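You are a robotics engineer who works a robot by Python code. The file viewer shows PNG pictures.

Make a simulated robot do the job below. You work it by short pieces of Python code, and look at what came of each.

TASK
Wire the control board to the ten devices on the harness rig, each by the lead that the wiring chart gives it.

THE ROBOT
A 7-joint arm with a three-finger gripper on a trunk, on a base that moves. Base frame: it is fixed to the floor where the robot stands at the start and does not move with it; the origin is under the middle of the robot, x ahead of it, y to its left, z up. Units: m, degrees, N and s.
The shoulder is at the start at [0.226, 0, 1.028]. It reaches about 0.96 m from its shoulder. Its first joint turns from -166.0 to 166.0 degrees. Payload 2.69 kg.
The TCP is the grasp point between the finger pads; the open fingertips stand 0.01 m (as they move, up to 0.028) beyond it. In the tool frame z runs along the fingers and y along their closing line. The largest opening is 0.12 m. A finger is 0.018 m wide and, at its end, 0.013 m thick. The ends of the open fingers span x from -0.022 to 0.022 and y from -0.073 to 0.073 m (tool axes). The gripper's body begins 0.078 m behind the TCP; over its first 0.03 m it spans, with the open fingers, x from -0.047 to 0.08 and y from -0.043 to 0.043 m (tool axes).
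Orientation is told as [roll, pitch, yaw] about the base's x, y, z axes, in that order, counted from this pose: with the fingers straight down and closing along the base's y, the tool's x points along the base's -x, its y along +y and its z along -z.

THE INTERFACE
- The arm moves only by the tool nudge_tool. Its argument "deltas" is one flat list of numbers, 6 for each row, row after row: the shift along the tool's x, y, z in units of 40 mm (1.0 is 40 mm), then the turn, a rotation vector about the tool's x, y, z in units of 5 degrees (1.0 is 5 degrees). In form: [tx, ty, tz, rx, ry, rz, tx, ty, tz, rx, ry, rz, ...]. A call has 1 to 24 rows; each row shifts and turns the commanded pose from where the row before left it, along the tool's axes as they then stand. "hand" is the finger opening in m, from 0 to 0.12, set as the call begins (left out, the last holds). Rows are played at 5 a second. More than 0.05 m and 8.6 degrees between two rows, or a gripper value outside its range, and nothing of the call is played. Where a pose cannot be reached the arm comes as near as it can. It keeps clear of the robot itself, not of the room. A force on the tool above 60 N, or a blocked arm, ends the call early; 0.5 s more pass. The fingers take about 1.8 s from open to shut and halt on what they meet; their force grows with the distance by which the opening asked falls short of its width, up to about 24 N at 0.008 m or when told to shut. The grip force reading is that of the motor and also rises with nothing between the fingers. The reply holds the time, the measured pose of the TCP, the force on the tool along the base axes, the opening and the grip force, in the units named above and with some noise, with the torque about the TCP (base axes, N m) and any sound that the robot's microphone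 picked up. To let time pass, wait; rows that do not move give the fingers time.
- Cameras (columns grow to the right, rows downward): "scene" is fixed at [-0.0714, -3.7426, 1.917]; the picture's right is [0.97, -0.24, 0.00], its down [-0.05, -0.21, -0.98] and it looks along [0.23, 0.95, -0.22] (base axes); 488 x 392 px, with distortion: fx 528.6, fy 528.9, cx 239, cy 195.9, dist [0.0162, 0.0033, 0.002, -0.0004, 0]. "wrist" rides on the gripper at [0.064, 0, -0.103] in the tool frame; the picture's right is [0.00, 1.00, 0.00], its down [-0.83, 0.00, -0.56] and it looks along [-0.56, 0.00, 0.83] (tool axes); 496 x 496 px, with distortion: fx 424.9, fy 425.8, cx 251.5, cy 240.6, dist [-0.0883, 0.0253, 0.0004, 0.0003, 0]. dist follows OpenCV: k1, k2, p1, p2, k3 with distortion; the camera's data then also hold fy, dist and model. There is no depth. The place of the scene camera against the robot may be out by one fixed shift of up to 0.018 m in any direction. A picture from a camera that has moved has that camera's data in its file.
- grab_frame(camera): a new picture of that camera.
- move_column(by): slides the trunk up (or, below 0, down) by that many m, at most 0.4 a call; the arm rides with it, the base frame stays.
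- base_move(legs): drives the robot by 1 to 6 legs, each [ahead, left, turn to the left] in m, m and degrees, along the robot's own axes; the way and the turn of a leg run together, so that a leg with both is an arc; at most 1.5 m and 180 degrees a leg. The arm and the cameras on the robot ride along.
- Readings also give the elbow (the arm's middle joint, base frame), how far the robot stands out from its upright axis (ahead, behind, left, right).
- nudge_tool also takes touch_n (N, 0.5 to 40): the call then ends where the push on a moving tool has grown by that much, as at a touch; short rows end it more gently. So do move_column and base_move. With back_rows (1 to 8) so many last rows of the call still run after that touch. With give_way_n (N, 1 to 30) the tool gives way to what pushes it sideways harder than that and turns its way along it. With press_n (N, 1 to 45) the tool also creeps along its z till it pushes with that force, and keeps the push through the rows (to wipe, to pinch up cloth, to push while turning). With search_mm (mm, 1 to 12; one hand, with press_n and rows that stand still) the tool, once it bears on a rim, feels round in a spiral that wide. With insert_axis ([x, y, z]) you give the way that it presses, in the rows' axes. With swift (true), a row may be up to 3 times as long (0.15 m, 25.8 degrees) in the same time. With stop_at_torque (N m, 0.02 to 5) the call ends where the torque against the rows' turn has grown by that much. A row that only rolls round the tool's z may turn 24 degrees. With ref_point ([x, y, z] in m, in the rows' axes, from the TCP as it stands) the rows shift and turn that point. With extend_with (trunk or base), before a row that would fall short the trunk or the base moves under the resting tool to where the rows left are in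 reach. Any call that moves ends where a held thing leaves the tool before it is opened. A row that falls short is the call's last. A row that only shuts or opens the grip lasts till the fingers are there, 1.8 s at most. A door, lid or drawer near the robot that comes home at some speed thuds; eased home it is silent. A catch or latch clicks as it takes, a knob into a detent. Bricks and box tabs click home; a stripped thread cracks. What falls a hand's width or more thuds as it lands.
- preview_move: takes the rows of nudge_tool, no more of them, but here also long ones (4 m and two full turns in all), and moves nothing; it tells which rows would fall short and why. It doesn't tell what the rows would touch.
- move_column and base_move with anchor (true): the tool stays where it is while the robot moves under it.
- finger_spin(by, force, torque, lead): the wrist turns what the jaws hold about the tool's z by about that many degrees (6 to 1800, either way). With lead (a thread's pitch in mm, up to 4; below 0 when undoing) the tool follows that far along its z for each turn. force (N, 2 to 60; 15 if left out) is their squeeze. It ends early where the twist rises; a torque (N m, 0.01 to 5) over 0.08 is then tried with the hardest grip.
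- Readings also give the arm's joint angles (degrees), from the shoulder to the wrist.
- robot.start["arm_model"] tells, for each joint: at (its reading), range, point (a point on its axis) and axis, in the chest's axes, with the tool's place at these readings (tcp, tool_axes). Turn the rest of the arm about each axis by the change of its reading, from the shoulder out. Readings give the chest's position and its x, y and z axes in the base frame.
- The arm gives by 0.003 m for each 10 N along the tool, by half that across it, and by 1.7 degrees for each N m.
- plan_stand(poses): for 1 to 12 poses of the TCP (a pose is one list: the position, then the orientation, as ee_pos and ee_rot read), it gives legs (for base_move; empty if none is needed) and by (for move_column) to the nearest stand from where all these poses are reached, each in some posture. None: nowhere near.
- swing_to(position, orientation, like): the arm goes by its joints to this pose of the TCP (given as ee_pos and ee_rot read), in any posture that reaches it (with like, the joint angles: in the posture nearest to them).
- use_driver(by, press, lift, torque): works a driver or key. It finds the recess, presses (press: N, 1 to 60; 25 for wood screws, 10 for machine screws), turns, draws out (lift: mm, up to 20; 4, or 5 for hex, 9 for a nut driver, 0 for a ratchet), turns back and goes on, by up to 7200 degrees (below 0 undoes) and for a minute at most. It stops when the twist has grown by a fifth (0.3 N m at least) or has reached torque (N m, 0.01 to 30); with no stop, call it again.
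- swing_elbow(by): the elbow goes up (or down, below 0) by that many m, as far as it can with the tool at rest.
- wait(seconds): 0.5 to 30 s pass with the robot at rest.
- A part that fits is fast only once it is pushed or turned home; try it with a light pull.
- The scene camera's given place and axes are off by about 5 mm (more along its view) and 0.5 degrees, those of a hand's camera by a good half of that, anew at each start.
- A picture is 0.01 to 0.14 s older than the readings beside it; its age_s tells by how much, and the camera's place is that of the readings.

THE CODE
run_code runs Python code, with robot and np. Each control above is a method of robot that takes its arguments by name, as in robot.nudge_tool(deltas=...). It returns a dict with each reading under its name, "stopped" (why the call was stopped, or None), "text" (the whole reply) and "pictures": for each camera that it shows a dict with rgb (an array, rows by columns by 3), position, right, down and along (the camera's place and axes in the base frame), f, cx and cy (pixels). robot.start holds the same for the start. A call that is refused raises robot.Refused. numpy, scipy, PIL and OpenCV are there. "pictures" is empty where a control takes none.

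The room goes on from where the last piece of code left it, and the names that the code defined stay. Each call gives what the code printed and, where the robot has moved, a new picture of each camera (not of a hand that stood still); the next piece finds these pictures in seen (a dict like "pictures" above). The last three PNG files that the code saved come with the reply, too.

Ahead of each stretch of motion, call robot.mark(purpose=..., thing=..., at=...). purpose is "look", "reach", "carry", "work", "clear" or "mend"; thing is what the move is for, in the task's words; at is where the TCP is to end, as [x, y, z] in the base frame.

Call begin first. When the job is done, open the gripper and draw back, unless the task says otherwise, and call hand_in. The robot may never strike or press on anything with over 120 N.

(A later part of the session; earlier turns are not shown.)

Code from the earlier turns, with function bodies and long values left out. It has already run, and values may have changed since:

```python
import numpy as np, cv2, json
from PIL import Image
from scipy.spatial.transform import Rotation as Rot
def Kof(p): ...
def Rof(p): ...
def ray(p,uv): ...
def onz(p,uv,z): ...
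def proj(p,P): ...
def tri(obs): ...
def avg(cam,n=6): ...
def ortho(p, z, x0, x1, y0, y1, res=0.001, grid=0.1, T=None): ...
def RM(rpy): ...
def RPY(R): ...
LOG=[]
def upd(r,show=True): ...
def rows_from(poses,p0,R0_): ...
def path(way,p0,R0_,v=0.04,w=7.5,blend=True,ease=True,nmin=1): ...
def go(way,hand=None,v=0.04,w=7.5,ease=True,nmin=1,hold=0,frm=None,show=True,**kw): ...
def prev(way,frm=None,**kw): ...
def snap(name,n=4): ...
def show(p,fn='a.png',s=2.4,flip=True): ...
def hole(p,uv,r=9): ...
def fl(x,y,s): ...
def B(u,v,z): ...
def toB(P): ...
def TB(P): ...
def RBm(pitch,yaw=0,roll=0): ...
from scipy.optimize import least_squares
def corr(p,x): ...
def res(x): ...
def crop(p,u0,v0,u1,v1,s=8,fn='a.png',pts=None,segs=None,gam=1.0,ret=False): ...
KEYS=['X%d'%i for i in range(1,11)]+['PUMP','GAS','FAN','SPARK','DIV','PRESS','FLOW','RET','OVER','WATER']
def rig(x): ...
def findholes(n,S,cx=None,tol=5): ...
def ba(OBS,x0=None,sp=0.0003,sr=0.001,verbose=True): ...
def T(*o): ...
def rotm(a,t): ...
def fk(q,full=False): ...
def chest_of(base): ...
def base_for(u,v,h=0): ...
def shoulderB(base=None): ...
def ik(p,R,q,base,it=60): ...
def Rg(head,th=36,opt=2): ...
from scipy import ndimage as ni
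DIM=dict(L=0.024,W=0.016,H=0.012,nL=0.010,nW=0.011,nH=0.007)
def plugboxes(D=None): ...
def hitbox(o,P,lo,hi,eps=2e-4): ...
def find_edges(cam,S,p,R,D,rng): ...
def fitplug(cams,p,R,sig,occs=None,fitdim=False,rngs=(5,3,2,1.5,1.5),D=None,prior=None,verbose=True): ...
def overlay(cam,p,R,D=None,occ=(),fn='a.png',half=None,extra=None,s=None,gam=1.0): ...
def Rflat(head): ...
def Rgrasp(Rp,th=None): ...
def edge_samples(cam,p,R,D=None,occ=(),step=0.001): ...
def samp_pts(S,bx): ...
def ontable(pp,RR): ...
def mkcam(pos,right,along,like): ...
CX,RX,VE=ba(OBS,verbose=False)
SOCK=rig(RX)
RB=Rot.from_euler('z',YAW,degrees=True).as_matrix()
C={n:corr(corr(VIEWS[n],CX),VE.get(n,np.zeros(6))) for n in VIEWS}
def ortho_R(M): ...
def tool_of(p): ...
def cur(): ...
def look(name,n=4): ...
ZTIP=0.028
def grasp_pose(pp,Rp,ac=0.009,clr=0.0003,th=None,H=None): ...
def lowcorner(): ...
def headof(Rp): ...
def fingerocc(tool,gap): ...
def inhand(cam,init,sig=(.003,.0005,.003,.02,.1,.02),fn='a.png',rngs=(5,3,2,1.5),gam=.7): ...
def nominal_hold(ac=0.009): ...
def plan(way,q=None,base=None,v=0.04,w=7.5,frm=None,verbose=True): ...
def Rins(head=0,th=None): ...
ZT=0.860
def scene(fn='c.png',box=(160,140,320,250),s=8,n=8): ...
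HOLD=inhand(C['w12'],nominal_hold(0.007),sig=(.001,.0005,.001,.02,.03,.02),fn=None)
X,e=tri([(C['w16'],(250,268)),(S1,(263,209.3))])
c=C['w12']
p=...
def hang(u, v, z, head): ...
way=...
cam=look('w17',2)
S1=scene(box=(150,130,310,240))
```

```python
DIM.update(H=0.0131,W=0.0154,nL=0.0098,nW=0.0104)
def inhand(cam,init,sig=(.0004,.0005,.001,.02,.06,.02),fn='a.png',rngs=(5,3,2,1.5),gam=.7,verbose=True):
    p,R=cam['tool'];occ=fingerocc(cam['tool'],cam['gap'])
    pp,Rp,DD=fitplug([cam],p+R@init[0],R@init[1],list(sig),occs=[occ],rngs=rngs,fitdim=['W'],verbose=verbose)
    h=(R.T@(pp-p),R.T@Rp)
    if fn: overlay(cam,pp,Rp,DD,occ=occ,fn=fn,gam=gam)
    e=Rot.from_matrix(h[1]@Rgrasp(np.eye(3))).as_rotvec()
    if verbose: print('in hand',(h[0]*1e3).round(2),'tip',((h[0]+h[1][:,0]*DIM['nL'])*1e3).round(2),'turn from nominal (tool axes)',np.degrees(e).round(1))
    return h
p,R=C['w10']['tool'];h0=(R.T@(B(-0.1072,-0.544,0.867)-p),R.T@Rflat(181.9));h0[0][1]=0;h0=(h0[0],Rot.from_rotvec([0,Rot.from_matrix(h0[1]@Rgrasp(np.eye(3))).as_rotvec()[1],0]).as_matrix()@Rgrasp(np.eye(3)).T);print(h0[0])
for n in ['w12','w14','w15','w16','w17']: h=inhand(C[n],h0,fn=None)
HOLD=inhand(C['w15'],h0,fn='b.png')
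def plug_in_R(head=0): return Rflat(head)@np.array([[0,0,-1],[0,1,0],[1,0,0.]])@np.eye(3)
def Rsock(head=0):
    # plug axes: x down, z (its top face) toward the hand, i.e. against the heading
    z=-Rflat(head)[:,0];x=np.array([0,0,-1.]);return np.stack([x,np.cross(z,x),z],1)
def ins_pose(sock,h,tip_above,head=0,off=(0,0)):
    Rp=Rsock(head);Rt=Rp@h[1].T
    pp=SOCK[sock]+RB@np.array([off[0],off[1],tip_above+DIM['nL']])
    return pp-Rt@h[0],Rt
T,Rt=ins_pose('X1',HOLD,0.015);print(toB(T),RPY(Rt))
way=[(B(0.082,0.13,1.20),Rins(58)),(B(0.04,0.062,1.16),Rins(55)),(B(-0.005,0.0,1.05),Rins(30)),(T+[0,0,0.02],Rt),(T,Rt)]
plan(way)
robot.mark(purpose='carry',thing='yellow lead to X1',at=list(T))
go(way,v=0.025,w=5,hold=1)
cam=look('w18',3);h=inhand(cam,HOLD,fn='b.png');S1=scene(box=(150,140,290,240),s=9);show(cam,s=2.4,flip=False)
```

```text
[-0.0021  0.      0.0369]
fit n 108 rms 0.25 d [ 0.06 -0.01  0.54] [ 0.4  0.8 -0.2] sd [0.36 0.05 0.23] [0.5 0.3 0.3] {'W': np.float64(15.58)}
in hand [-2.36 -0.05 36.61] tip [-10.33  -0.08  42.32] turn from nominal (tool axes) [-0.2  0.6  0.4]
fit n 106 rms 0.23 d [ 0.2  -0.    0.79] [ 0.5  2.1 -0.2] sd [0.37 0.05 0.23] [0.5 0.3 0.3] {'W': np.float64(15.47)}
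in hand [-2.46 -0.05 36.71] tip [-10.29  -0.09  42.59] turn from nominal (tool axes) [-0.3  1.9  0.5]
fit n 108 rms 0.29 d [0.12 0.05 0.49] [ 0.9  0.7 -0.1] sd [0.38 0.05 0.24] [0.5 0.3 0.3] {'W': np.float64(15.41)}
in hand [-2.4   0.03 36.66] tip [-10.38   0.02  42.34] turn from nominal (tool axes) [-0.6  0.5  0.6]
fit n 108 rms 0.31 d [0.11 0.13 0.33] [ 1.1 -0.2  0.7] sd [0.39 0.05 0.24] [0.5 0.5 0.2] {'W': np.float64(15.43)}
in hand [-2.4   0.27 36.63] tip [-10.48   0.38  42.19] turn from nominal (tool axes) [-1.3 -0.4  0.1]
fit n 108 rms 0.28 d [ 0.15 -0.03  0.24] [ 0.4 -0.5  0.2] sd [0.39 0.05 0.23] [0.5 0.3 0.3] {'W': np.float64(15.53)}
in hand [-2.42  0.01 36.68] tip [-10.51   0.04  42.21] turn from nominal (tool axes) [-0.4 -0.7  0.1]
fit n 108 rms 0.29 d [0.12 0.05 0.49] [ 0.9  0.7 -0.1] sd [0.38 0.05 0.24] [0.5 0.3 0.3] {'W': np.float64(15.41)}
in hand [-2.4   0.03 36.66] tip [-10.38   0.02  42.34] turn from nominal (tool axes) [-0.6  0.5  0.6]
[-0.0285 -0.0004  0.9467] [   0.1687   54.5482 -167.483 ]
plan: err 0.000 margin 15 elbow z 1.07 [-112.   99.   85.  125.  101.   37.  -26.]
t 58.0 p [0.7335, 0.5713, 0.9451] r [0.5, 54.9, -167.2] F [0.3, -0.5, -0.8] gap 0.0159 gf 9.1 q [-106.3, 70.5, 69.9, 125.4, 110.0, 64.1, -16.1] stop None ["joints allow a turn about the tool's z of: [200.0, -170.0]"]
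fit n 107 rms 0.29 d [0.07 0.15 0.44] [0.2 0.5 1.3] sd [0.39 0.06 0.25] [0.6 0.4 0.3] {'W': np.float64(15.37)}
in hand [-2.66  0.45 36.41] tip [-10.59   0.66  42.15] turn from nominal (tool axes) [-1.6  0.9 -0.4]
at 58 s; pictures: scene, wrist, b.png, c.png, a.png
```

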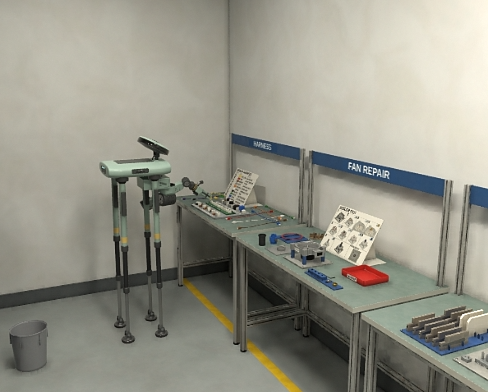

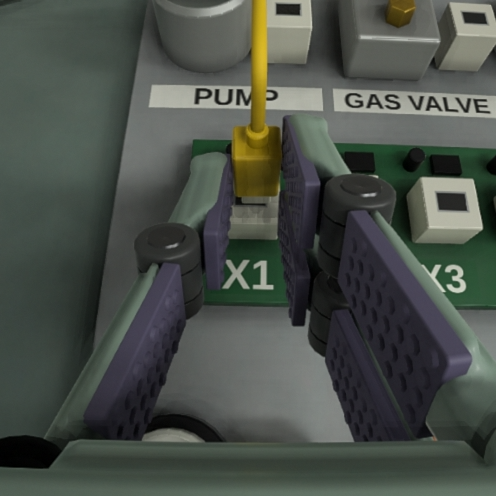

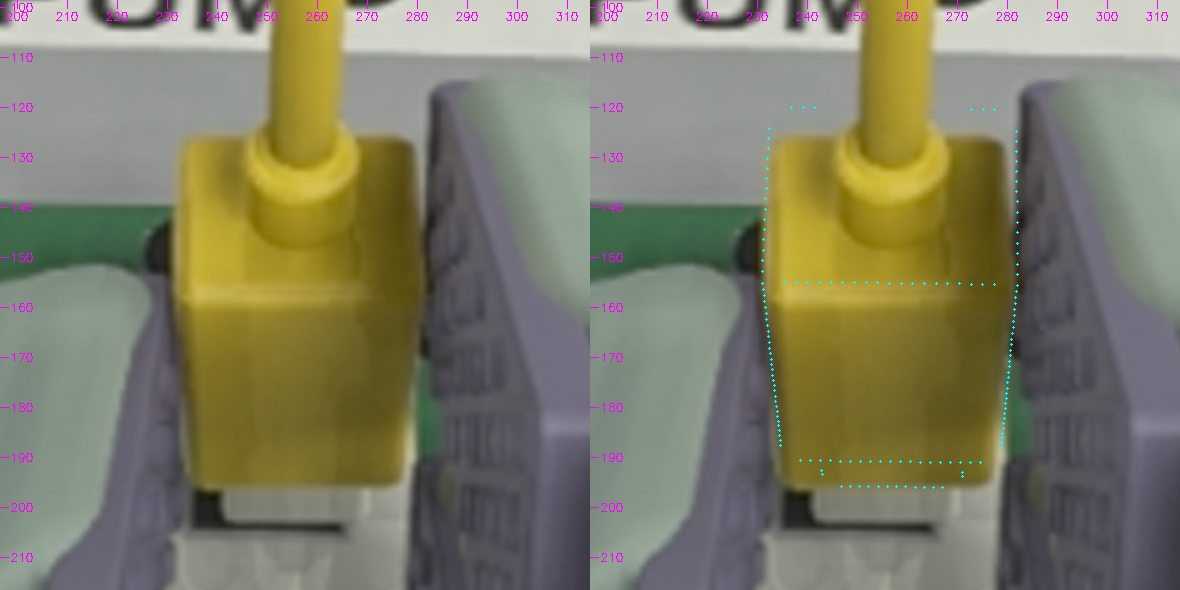

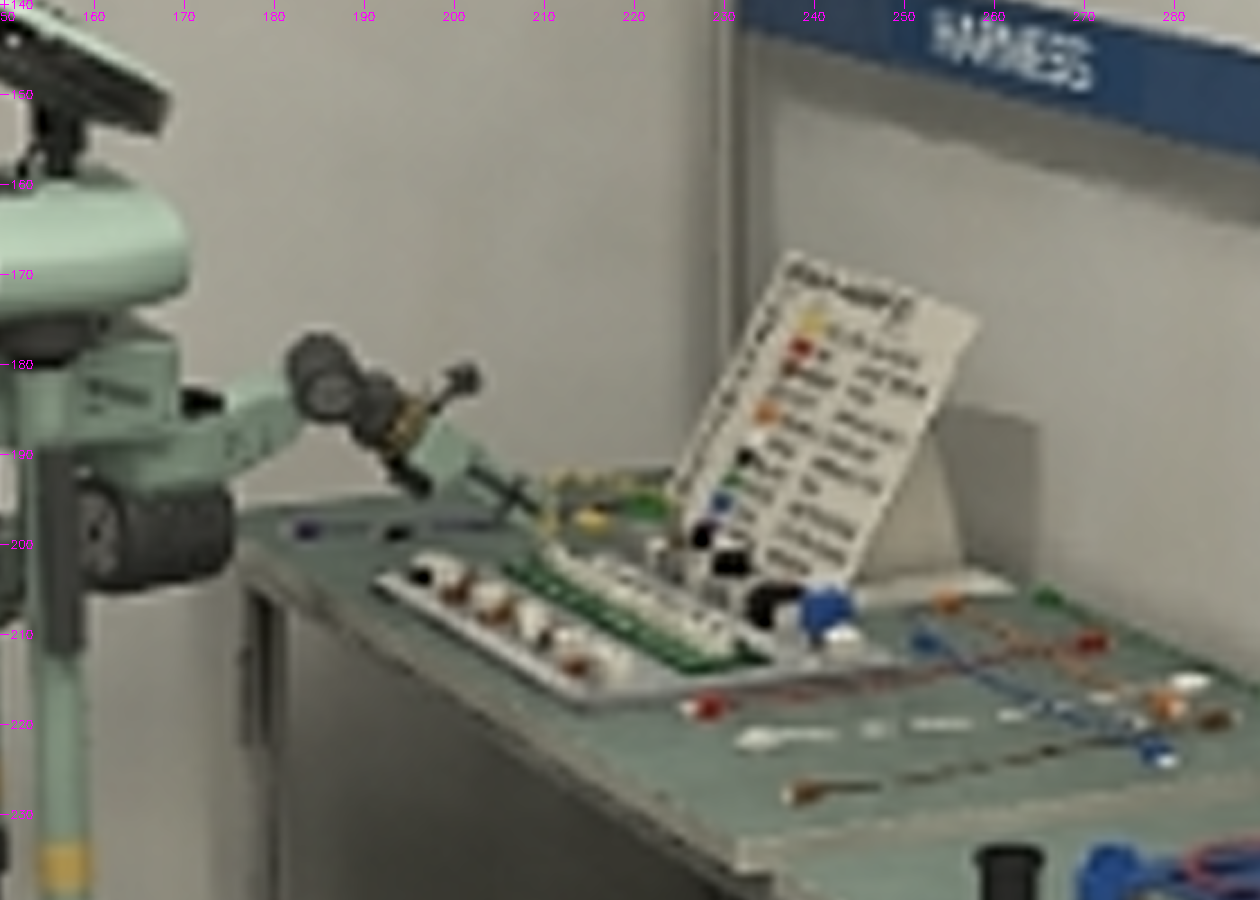

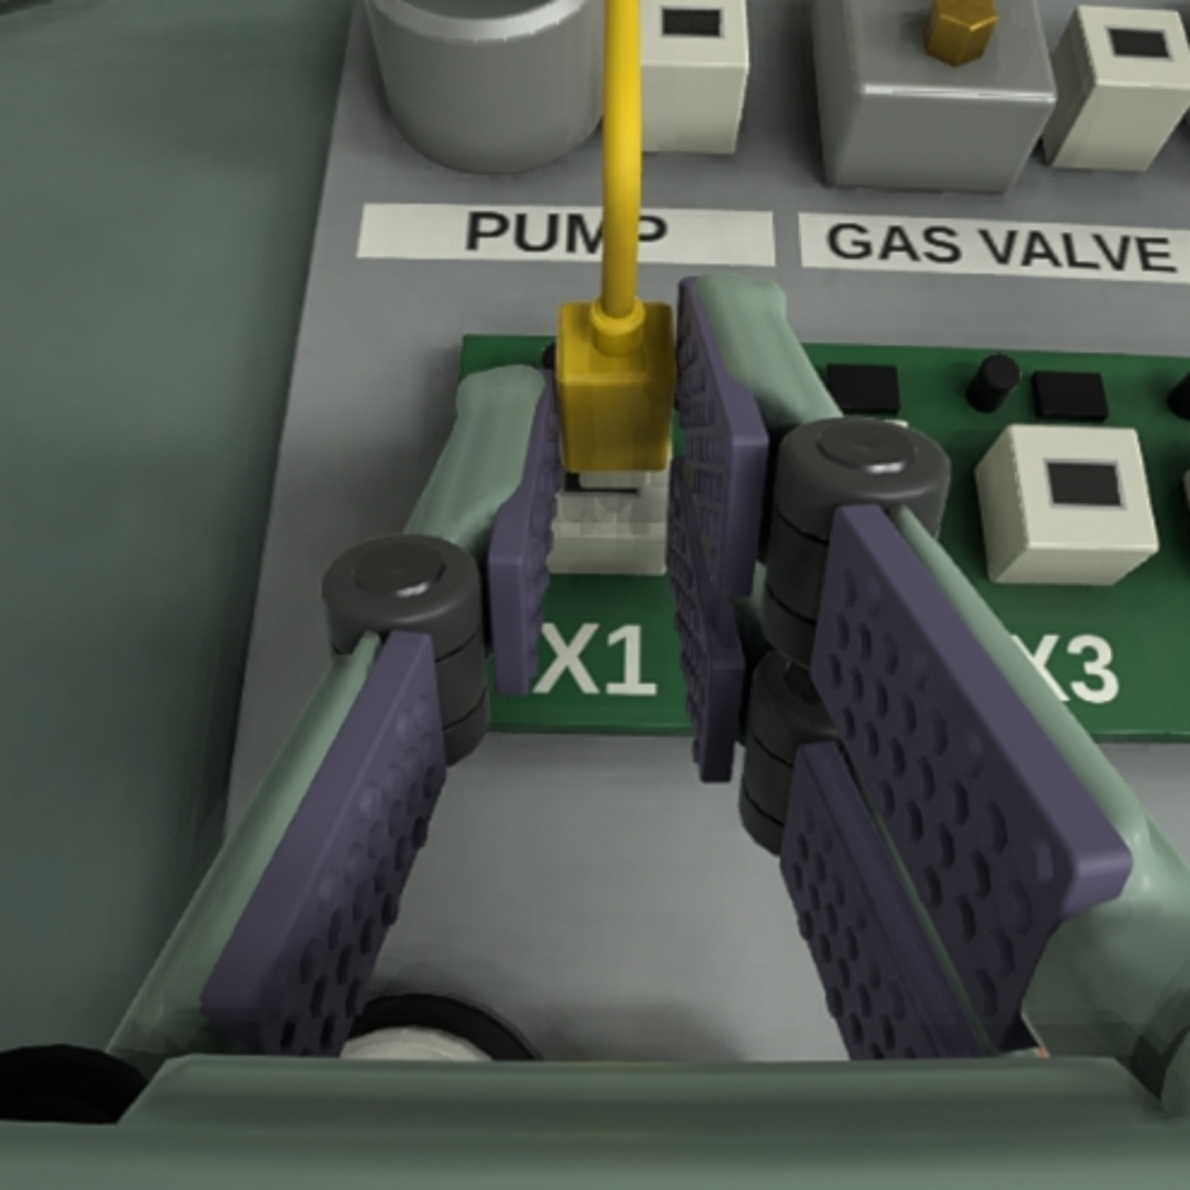

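```python
def gradim(cam):
    if 'gx' not in cam:
        im=ni.gaussian_filter(np.sqrt(cam['rgb'].astype(np.float32))*16,(.6,.6,0))
        cam['gx']=cv2.Sobel(im,cv2.CV_32F,1,0,ksize=1)/2;cam['gy']=cv2.Sobel(im,cv2.CV_32F,0,1,ksize=1)/2
    return cam['gx'],cam['gy']
def fproj(p,P):
    c=(P-p['position'])@Rof(p);xn=c[...,0]/c[...,2];yn=c[...,1]/c[...,2];r2=xn*xn+yn*yn;k1,k2,p1,p2,k3=p['dist'];f=1+k1*r2+k2*r2*r2
    return np.stack([(xn*f+2*p1*xn*yn+p2*(r2+2*xn*xn))*p['f']+p['cx'],(yn*f+p1*(r2+2*yn*yn)+2*p2*xn*yn)*p['fy']+p['cy']],-1)
proj=lambda p,P: fproj(p,np.array(P,float).reshape(-1,3))
def search(cam,p,R,shifts,rots,occ=(),D=None,pivot=(-.012,0,0),top=1):
    gx,gy=gradim(cam);out=[];pv=np.array(pivot);shifts=np.array(shifts)
    for rv in rots:
        Rn=R@Rot.from_rotvec(np.radians(rv)).as_matrix();pn=p+R@pv-Rn@pv
        S=edge_samples(cam,pn,Rn,D,occ);P=pn+samp_pts(S,plugboxes(D))@Rn.T
        t=fproj(cam,P+Rn.T[S[:,1].astype(int)]*1e-4)-fproj(cam,P);ln=np.linalg.norm(t,axis=1);t/=ln[:,None];w=ln/ln.sum()
        uv=fproj(cam,P[None]+(shifts@R.T)[:,None]).astype(np.float32)
        a=cv2.remap(gx,uv[...,0],uv[...,1],cv2.INTER_LINEAR);b=cv2.remap(gy,uv[...,0],uv[...,1],cv2.INTER_LINEAR)
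        g=np.linalg.norm(-t[None,:,1:2]*a+t[None,:,0:1]*b,axis=2);g=g/(g+15)
        sc=g@w;i=sc.argmax();out.append((sc[i],pn+R@shifts[i],Rn,shifts[i],rv))
    out.sort(key=lambda o:-o[0])
    print('search score %.3f'%out[0][0],out[0][3]*1e3,out[0][4]);return out[0][1],out[0][2]
def grid(*ax): return np.stack(np.meshgrid(*ax,indexing='ij'),-1).reshape(-1,len(ax))
def inhand2(cam,init,fn='b.png',rx=0.006,rz=0.003,rp=12,gam=.7):
    p,R=cam['tool'];occ=fingerocc(cam['tool'],cam['gap']);D=dict(DIM,W=0.01545)
    pp,Rp=search(cam,p+R@init[0],R@init[1],grid(np.arange(-rx,rx+1e-6,.0005),[0],np.arange(-rz,rz+1e-6,.00015)),[(0,a,0) for a in np.arange(-rp,rp+.1,1)],occ,D)
    pp,Rp,DD=fitplug([cam],pp,Rp,[.003,.0003,.001,.015,.05,.01],occs=[occ],rngs=(2,1.5,1.2),D=D)
    h=(R.T@(pp-p),R.T@Rp)
    if fn: overlay(cam,pp,Rp,DD,occ=occ,fn=fn,gam=gam)
    e=Rot.from_matrix(h[1]@Rgrasp(np.eye(3))).as_rotvec()
    c=h[1].T@(np.array([.009,0,ZTIP])-h[0])+[.024,0,DIM['H']/2]
    print('in hand',(h[0]*1e3).round(2),'tip',((h[0]+h[1][:,0]*DIM['nL'])*1e3).round(2),'turn',np.degrees(e).round(1),'finger corner a,h',(c[[0,2]]*1e3).round(1))
    return h
for n in ['w12','w15','w17']: h=inhand2(C[n],h0,fn=None)
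h=inhand2(C['w18'],h0)
Image.fromarray(np.hstack([crop(C[n],220,105,295,215,8,None,ret=True,gam=.6) for n in ('w17','w18')])).save('a.png')
print(LOG[-1]['text'])
```

```text
search score 0.653 [-1.5   0.    1.65] (0, np.float64(2.0), 0)
fit n 106 rms 0.25 d [ 0.62 -0.04 -0.36] [ 0.3 -0.2 -0.3] sd [0.41 0.05 0.24] [0.5 0.4 0.2] {}
in hand [-1.87 -0.09 35.63] tip [-9.74 -0.14 41.48] turn [-0.1  1.6  0.4] finger corner a,h [10.7  6.2]
search score 0.634 [ 2.5   0.   -1.05] (0, np.float64(0.0), 0)
fit n 108 rms 0.28 d [-1.4   0.05  1.19] [ 0.6  1.3 -0.1] sd [0.42 0.05 0.26] [0.5 0.4 0.2] {}
in hand [-2.92  0.04 37.62] tip [-10.84   0.03  43.39] turn [-0.4  1.1  0.4] finger corner a,h [8.7 7.3]
search score 0.577 [ 1.    0.   -0.15] (0, np.float64(-1.0), 0)
fit n 108 rms 0.27 d [-1.06 -0.04  0.54] [0.3 0.6 0.2] sd [0.44 0.05 0.26] [0.5 0.3 0.2] {}
in hand [-2.31 -0.   36.47] tip [-10.4    0.03  42.  ] turn [-0.4 -0.6  0.1] finger corner a,h [9.9 7.2]
search score 0.567 [ 6.    0.   -0.45] (0, np.float64(-2.0), 0)
fit n 108 rms 0.35 d [-0.42 -0.13  0.03] [-0.4 -1.5  0. ] sd [0.52 0.05 0.35] [0.5 0.4 0.2] {}
in hand [-6.83 -0.12 39.81] tip [-15.21  -0.11  44.9 ] turn [ 0.3 -3.7 -0.2] finger corner a,h [4.3 8.4]
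time_s: 58.0
ee_pos: [0.7335, 0.5713, 0.9451]
ee_rot: [0.5, 54.9, -167.2]
wrist_force: [0.3, -0.5, -0.8]
moment: [0.01, 0.01, 0.04]
finger_gap: 0.0159
grip_force: 9.1
joint angles: [-106.3, 70.5, 69.9, 125.4, 110.0, 64.1, -16.1]
elbow: [0.2241, 0.5157, 0.9188]
joints allow a turn about the tool's z of: [200.0, -170.0]
trunk travel left (down, up): [-0.605, 0.008]
robot x, y, heading: [0.126, 0.1541, 10.8]
stands out: [0.71, 0.306, 0.403, 0.306]
chest position: [0.2476, 0.1767, 1.0288]
chest axes: [[0.9828, 0.1848, 0.0001], [-0.1848, 0.9828, 0.0], [-0.0001, 0.0, 1.0]]
at 58 s; pictures: b.png, a.png
```

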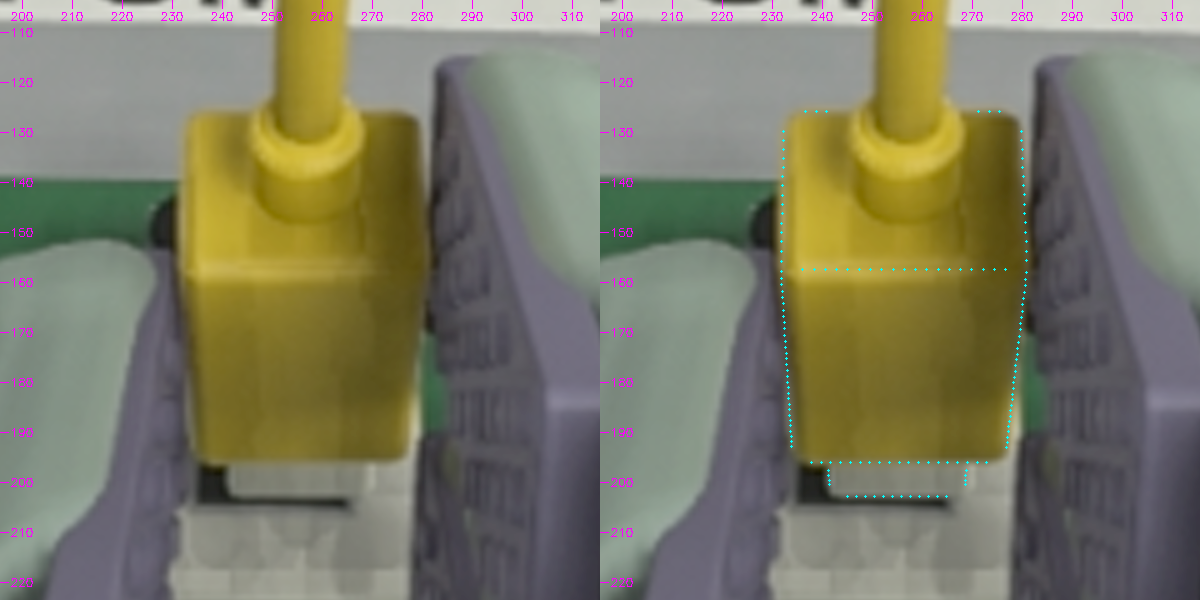

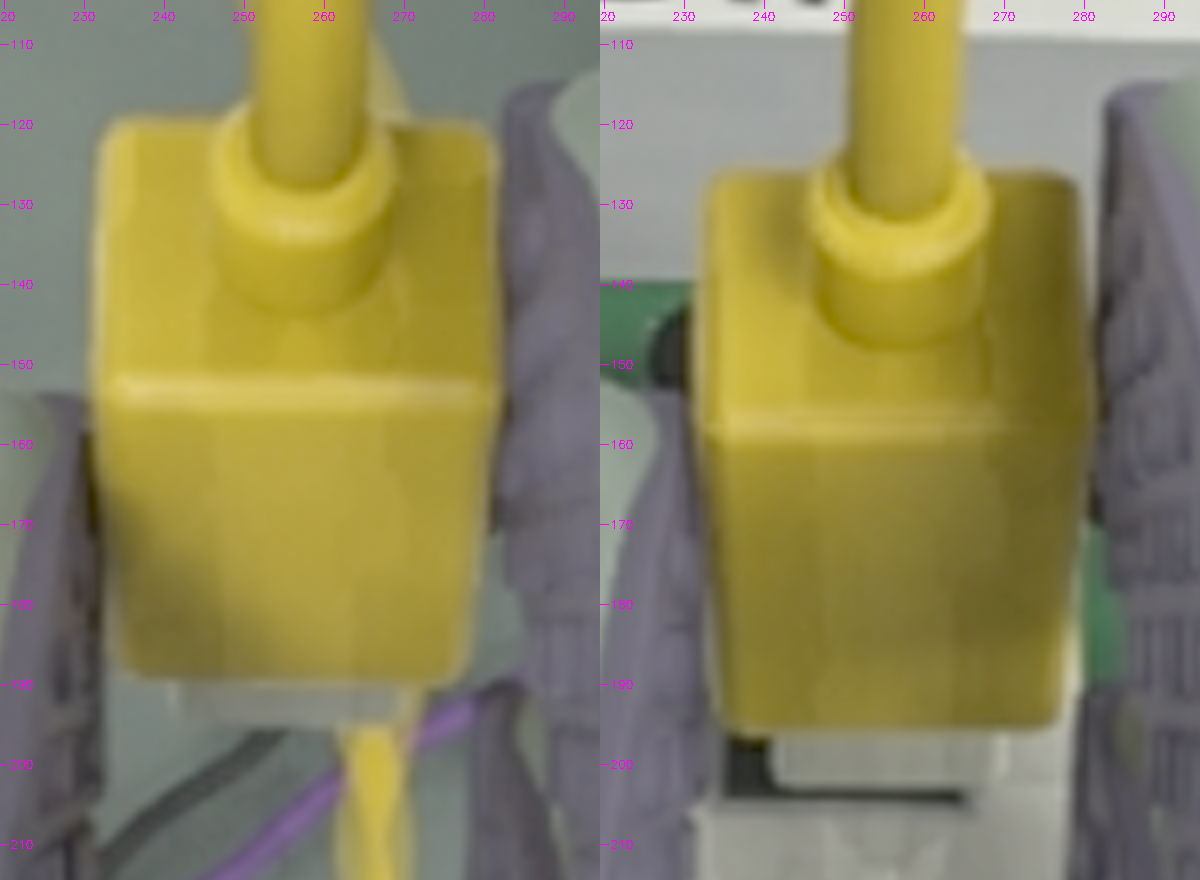

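```python
HOLD=h
cam=C['w18']
o=findholes('w18',SOCK,CX,tol=8)
for n,k,hh in o: print(k,hh,proj(cam,SOCK[k])[0]-hh,RB.T@(onz(cam,hh,SOCK[k][2])[0]-SOCK[k])*1e3)
def holepts(k,a=.004,b=.0061):
    t=np.linspace(-1,1,9);return np.array([SOCK[k]+RB@np.array([x,y,0]) for x,y in [(a,b*s) for s in t]+[(-a,b*s) for s in t]+[(a*s,b) for s in t]+[(a*s,-b) for s in t]])
def tipB(h,k,tool=None):
    p,R=tool or cur();Rp=R@h[1];tip=p+R@h[0]+Rp[:,0]*DIM['nL']
    return RB.T@(tip-SOCK[k])*1e3,np.degrees(RB.T@Rot.from_matrix(Rp@Rsock().T).as_rotvec())
print(tipB(HOLD,'X1'))
crop(cam,215,160,295,250,10,'a.png',pts=proj(cam,np.r_[holepts('X1'),holepts('X1',.012,.012)]),gam=.7)
```

```text
X3 [451.3889 201.2784] [4.032  3.7587] [1.6893 1.4716 0.    ]
(array([-2.5494,  0.1198,  8.7693]), array([-0.3132,  3.7113,  1.3015]))
at 58 s; pictures: a.png
```

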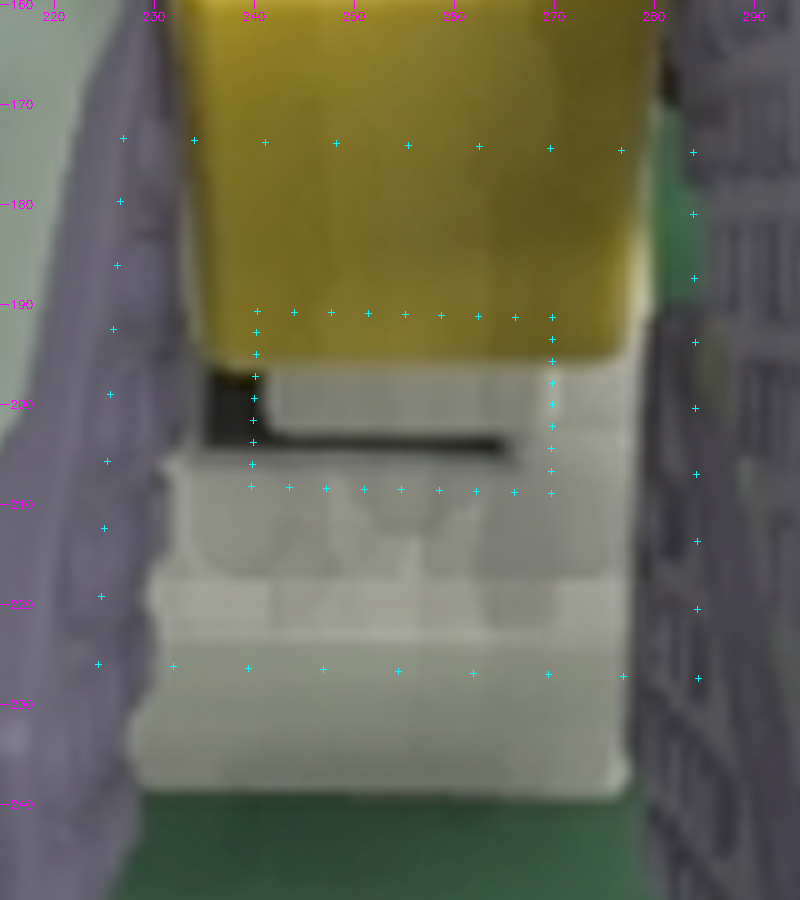

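```python
FM=np.zeros((496,496),np.uint8)
for poly in [[(190,157),(210,151),(231,153),(234,200),(226,288),(204,290),(203,305),(185,320),(140,440),(45,440),(105,320),(137,262),(135,235),(150,224),(168,220)],
 [(282,115),(325,116),(328,132),(350,174),(385,178),(396,195),(393,215),(496,400),(496,440),(352,440),(326,360),(308,335),(306,326),(292,326),(278,240)],[(0,437),(496,437),(496,496),(0,496)]]:
    cv2.fillPoly(FM,[np.array(poly)],1)
FM=cv2.dilate(FM,np.ones((3,3),np.uint8))
DONE=set()
HA,HB=0.0040,0.0061
def regrig(cam,h=None,target=None,mask=True,fn=None,verbose=True,r0=9):
    P=[];Tn=[];Nn=[];K=[]
    for k in KEYS:
        if k in DONE or (SOCK[k]-cam['position'])@cam['along']<0.08:continue
        for (a,b,t,n) in [(HA,0,(0,1),(1,0)),(-HA,0,(0,1),(-1,0)),(0,HB,(1,0),(0,1)),(0,-HB,(1,0),(0,-1))]:
            L=(HB if t[1] else HA)-0.0008
            for s in np.linspace(-L,L,11 if t[1] else 9):
                P.append(SOCK[k]+RB@[a+s*t[0],b+s*t[1],0]);Tn.append(RB@[*t,0]);Nn.append(RB@[*n,0]);K.append(k)
    P=np.array(P);Tn=np.array(Tn);Nn=np.array(Nn);K=np.array(K)
    M=FM.copy() if mask else np.zeros_like(FM)
    if h is not None:
        p,R=cam['tool'];pp=p+R@h[0];Rp=R@h[1]
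        for lo,hi in plugboxes():
            c=proj(cam,pp+grid(*zip(lo,hi))@Rp.T);cv2.fillConvexPoly(M,cv2.convexHull((c*16).round().astype(np.int32)),1,shift=4)
    g=cam['rgb'].astype(np.float32).max(2)
    def samp(im,uv): return cv2.remap(im,uv[...,0].astype(np.float32),uv[...,1].astype(np.float32),cv2.INTER_LINEAR,borderMode=cv2.BORDER_REPLICATE)
    def geo(c):
        uv=proj(c,P);t=proj(c,P+Tn*1e-4)-uv;t/=np.linalg.norm(t,axis=1,keepdims=True);n=np.c_[-t[:,1],t[:,0]]
        n*=np.sign(((proj(c,P+Nn*1e-4)-uv)*n).sum(1))[:,None];return uv,n
    Mf=M.astype(np.float32);best=(-1,None)
    d0=np.linalg.norm((SOCK[target] if target else P.mean(0))-cam['position'])
    uv0,n0=geo(cam);cc=(P-cam['position'])@Rof(cam);inview=(np.hypot(cc[:,0],cc[:,1])<cc[:,2]*.95)
    for du,dv in grid(np.arange(-r0,r0+1)*.0004,np.arange(-r0,r0+1)*.0004):
        c=dict(cam,position=cam['position']+RB@[du,dv,0]);uv=proj(c,P)
        ok=inview&(uv>3).all(1)&(uv<492).all(1)&(samp(Mf,uv[None])[0]<.5)
        a=samp(g,(uv-n0*1.5)[None])[0];b=samp(g,(uv+n0*1.5)[None])[0];sc=(np.clip(b-a,0,60)*ok*(a<90)).sum()
        if sc>best[0]:best=(sc,np.r_[Rof(cam).T@(RB@[du,dv,0]),0,0,0])
    x=best[1]
    for rng in (3,2,1.5):
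        uv,n=geo(corr(cam,x));ss=np.arange(-rng-1,rng+1.01,.25);Q=uv[:,None]+n[:,None]*ss[None,:,None]
        pr=samp(g,Q);gr=ni.gaussian_filter1d(pr,1.5,axis=1,order=1)*4;i=gr[:,1:-1].argmax(1)+1;kk=np.arange(len(i))
        a,b,c=gr[kk,i-1],gr[kk,i],gr[kk,i+1];off=ss[i]+.125*(a-c)/np.minimum(a-2*b+c,-1e-6)
        q=uv+n*np.clip(off,-rng-1,rng+1)[:,None]
        ok=inview&(q>3).all(1)&(q<492).all(1)&(b>14)&(np.abs(off)<rng)&(samp(g,(q-n*1.3)[None])[0]<85)&(samp(Mf,(q-n*1.0)[None])[0]<.3)&(samp(Mf,(q+n*1.5)[None])[0]<.3)
        w=np.where(K==target,2.,1.)[ok]
        def res(x):
            e=((proj(corr(cam,x),P[ok])-q[ok])*n[ok]).sum(1);return np.r_[w*np.sign(e)*.5*np.sqrt(np.log1p((e/.5)**2))/.6,x[:3]/.002,x[3:]/.004]
        so=least_squares(res,x,x_scale=1e-3);x=so.x
    c=corr(cam,x);e=((proj(c,P[ok])-q[ok])*n[ok]).sum(1)
    if verbose: print('reg',{str(k):int((K[ok]==k).sum()) for k in set(K[ok])},'rms %.2f'%e.std(),'shift',(RB.T@(c['position']-cam['position'])*1e3).round(2),np.degrees(x[3:]).round(2))
    # tool pose in the rig's frame
    Rd=Rof(c)@Rof(cam).T;p,R=cam['tool'];c['tool']=(c['position']+Rd@(p-cam['position']),Rd@R);c['tool0']=cam['tool'];c['q']=q[ok]
    return c
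def check(name,k,h,fn='a.png',n=3,**kw):
    cam=look(name,n);h=inhand2(cam,h,fn=None,**kw);c=regrig(cam,h,k);t,a=tipB(h,k,c['tool']);print('tip rel socket mm',t.round(2),'tilt',a.round(1))
    p,R=c['tool'];pp=p+R@h[0];Rp=R@h[1];S=edge_samples(c,pp,Rp,None,fingerocc(c['tool'],c['gap']),.0012)
    a=crop(c,215,110,300,235,6,None,ret=True,gam=.7);b=crop(c,215,110,300,235,6,None,ret=True,gam=.7,pts=np.r_[proj(c,pp+samp_pts(S,plugboxes())@Rp.T),proj(c,holepts(k))])
    d=crop(c,0,0,496,496,2,None,ret=True,pts=c['q']);d=cv2.resize(d,(750,750),interpolation=cv2.INTER_AREA)
    Image.fromarray(np.hstack([a,b,d])).save(fn)
    return c,h
def goto_tip(c,h,k,above,head=0,off=(0,0),v=0.005,hold=2,**kw):
    T,Rt=ins_pose(k,h,above,head,off);return go([(T,Rt)],frm=c['tool'],v=v,w=2,hold=hold,**kw)
c,HOLD=check('w18b','X1',HOLD,rx=.002,rz=.001,rp=3)
```

```text
search score 0.576 [ 1.   0.  -0.4] (0, np.float64(1.0), 0)
fit n 108 rms 0.36 d [-0.82  0.    0.25] [-0.2 -1.1 -0. ] sd [0.53 0.05 0.36] [0.5 0.4 0.2] {}
in hand [-6.94 -0.12 40.  ] tip [-15.32  -0.12  45.08] turn [ 0.4 -3.8 -0.3] finger corner a,h [4.1 8.6]
reg {'PUMP': 40, 'X1': 7, 'X3': 40, 'GAS': 40} rms 0.18 shift [-0.85 -2.16 -0.76] [-0.12 -0.04  0.03]
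tip rel socket mm [-3.63 -1.93  7.68] tilt [-0.2  3.9  1.5]
at 58 s; pictures: a.png
```

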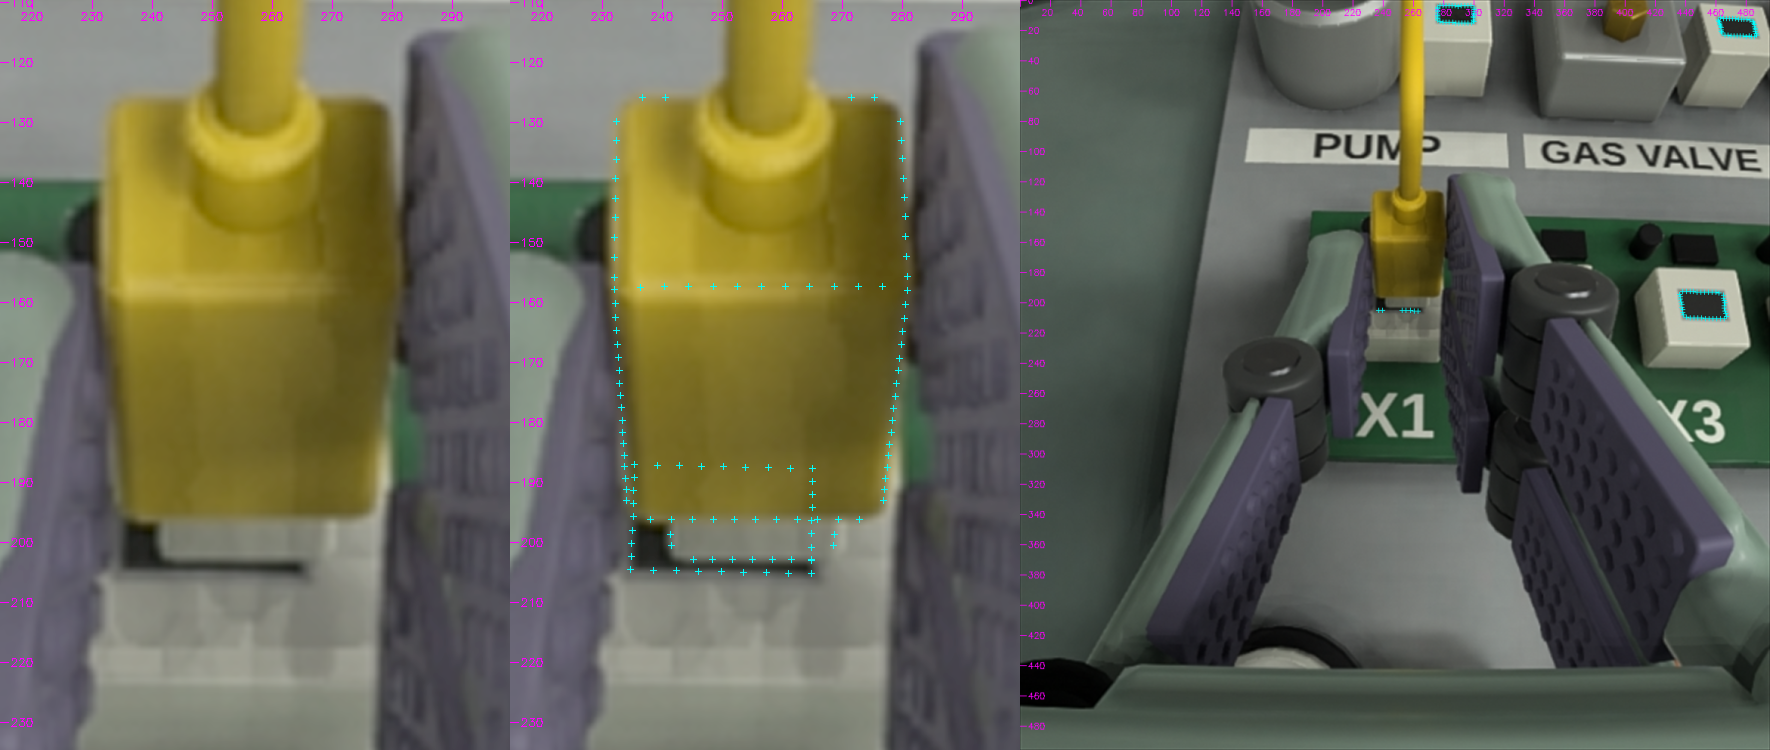

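```python
goto_tip(c,HOLD,'X1',0.0025)
c,HOLD=check('w19','X1',HOLD,rx=.003,rz=.002,rp=5)
```

```text
t 59.2 p [0.7357, 0.5756, 0.9386] r [-0.3, 58.4, -169.3] F [-0.2, -0.3, 0.5] gap 0.0159 gf 9.7 q [-107.8, 67.3, 71.2, 125.4, 110.8, 60.4, -11.8] stop None ['mean force: [-0.12, 0.28, -0.47]', "joints allow a turn about the tool's z of: [200.0, -180.0]"]
search score 0.569 [ 1.    0.   -0.35] (0, np.float64(1.0), 0)
fit n 108 rms 0.36 d [-0.87  0.04  0.23] [-0.7 -1.1 -0.4] sd [0.5  0.05 0.34] [0.5 0.5 0.2] {}
in hand [-7.01 -0.15 40.14] tip [-15.4   -0.21  45.2 ] turn [ 1.2 -3.9 -0.4] finger corner a,h [4.  8.7]
reg {'PUMP': 40, 'X1': 22, 'X3': 40, 'GAS': 40} rms 0.21 shift [-1.83  0.19 -1.14] [-0.03  0.03 -0.01]
tip rel socket mm [1.49 0.68 2.56] tilt [0.4 0.5 0.6]
at 59 s; pictures: scene, wrist, a.png
```

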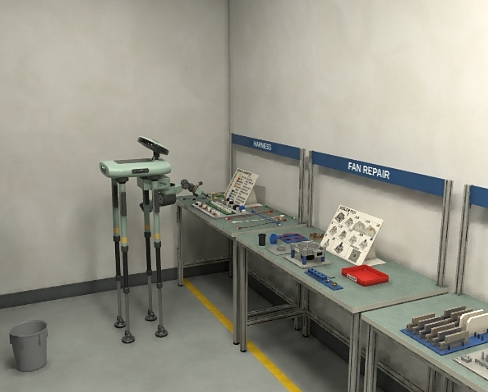

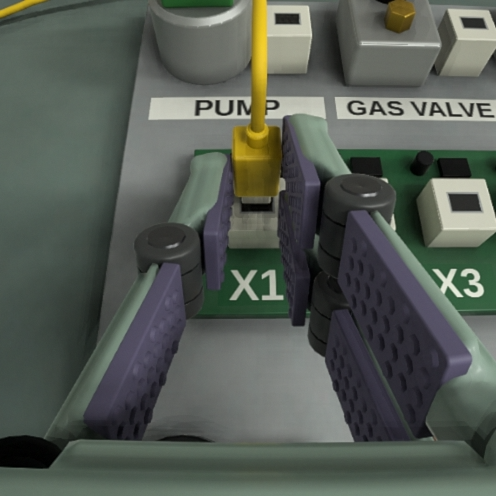

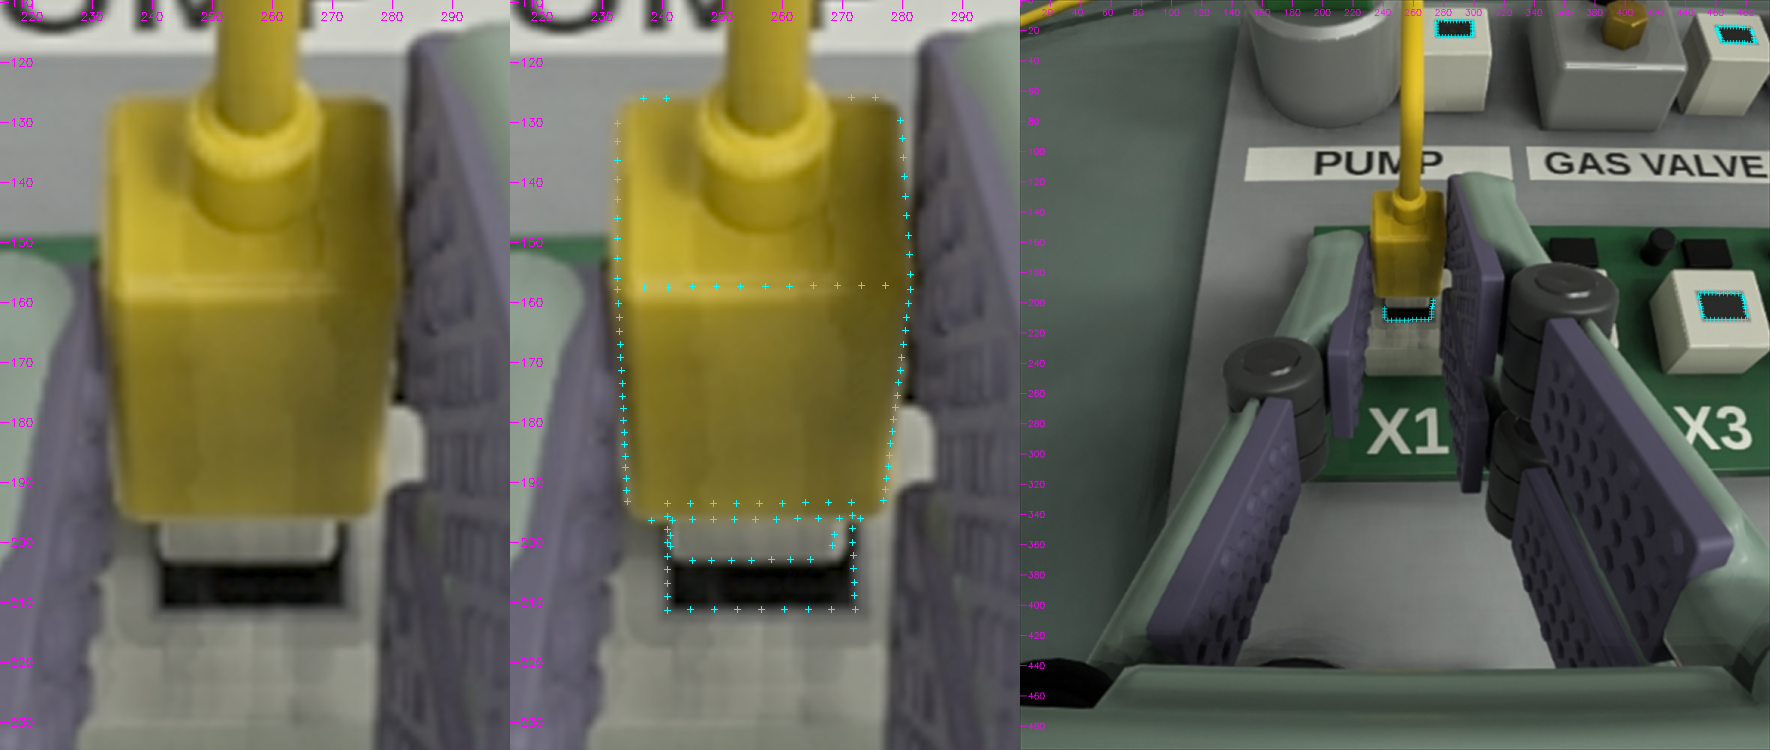

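```python
goto_tip(c,HOLD,'X1',0.001,hold=2)
c,HOLD=check('w20','X1',HOLD,rx=.003,rz=.002,rp=5)
```

```text
t 59.9 p [0.7335, 0.5741, 0.9385] r [0.6, 59.1, -169.5] F [-0.3, 0.2, 0.1] gap 0.0159 gf 9.7 q [-108.6, 66.5, 71.4, 125.5, 109.8, 59.6, -10.3] stop None ['mean force: [0.1, -0.44, 0.32]', "joints allow a turn about the tool's z of: [200.0, -180.0]"]
search score 0.589 [ 1.    0.   -0.35] (0, np.float64(1.0), 0)
fit n 107 rms 0.34 d [-1.39 -0.06  0.67] [-0.3 -0.8 -0.2] sd [0.48 0.05 0.33] [0.5 0.4 0.2] {}
in hand [-6.84 -0.24 39.69] tip [-15.21  -0.32  44.78] turn [ 1.6 -3.7 -0.4] finger corner a,h [4.4 8.3]
reg {'PUMP': 40, 'X1': 16, 'X3': 40, 'GAS': 40} rms 0.20 shift [-1.67 -0.96 -1.11] [-0.1  -0.03  0.07]
tip rel socket mm [-0.74 -0.31  2.45] tilt [ 0.3 -0.4  0. ]
at 60 s; pictures: scene, wrist, a.png
```

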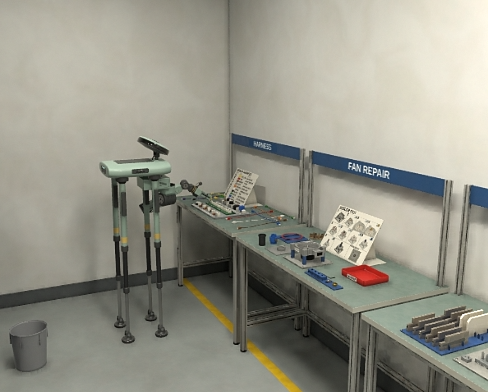

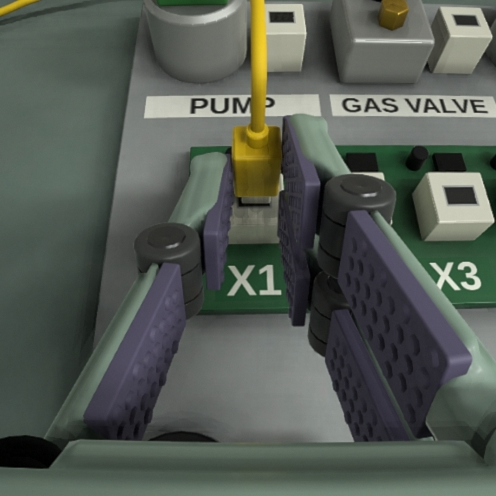

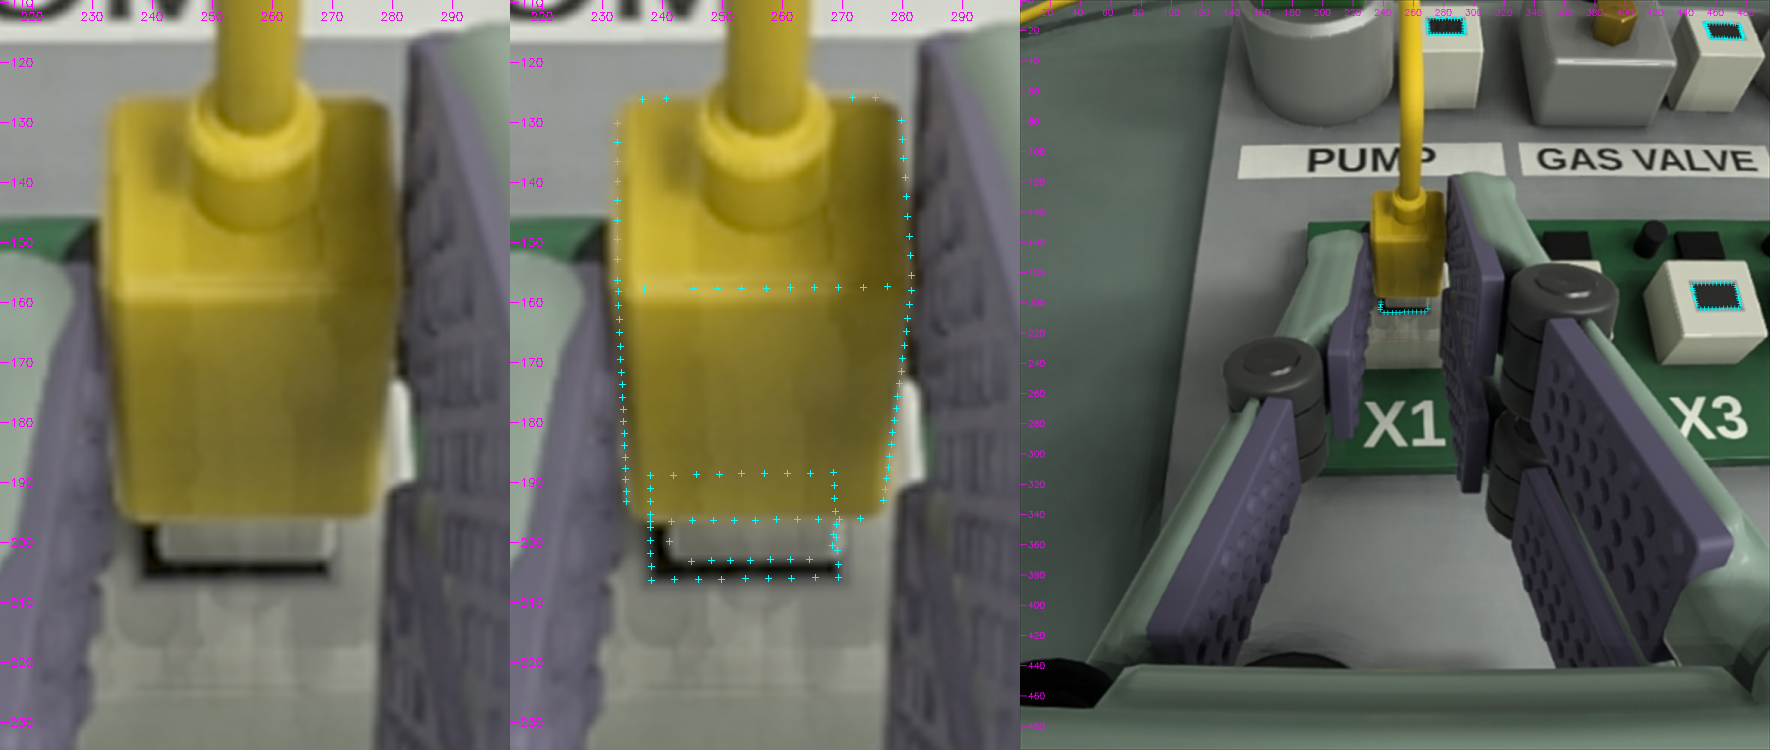

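```python
def push(c,d,step=0.0005,lat=(0,0),**kw):
    p,R=c['tool'];n=int(round(d/step));l=RB@[lat[0],lat[1],0]
    ps=[(p+l*min(1,(i+1)/2)-[0,0,step*(i+1)],R) for i in range(n)]
    return upd(robot.nudge_tool(deltas=rows_from(ps,p,R),**kw))
robot.mark(purpose='work',thing='yellow plug into X1',at=list(ins_pose('X1',HOLD,-DIM['nL'])[0]))
push(c,0.007,lat=(0.0005,0.0004),touch_n=3)
c,HOLD=check('w21','X1',HOLD,rx=.003,rz=.002,rp=5)
```

```text
t 62.1 p [0.732, 0.5739, 0.9342] r [0.4, 59.3, -169.5] F [0.4, 0.5, 1.0] gap 0.0159 gf 9.1 q [-108.7, 66.0, 71.8, 125.5, 110.3, 59.4, -10.0] stop stopped in row 9: the force on the tool changed by as much as was asked; the commanded pose now lies on the row's line, as far along as the tool got ["joints allow a turn about the tool's z of: [200.0, -180.0]", "stopped in row 9: the force on the tool changed by as much as was asked; the commanded pose now lies on the row's line, as far along as the tool got"]
search score 0.571 [ 0.5   0.   -0.05] (0, np.float64(2.0), 0)
fit n 107 rms 0.33 d [-1.79 -0.18  0.97] [-0.3  0.1  0.1] sd [0.49 0.06 0.3 ] [0.5 0.3 0.2] {}
in hand [-6.05 -0.37 38.56] tip [-14.23  -0.45  43.95] turn [ 1.8 -1.6 -0.6] finger corner a,h [5.6 7.1]
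reg {'PUMP': 40, 'X1': 4, 'X3': 40, 'GAS': 40} rms 0.23 shift [-1.62  0.14 -1.59] [-0.07  0.09  0.  ]
tip rel socket mm [-0.45  0.23 -0.56] tilt [ 0.1 -2.5  0.4]
at 62 s; pictures: scene, wrist, a.png
```

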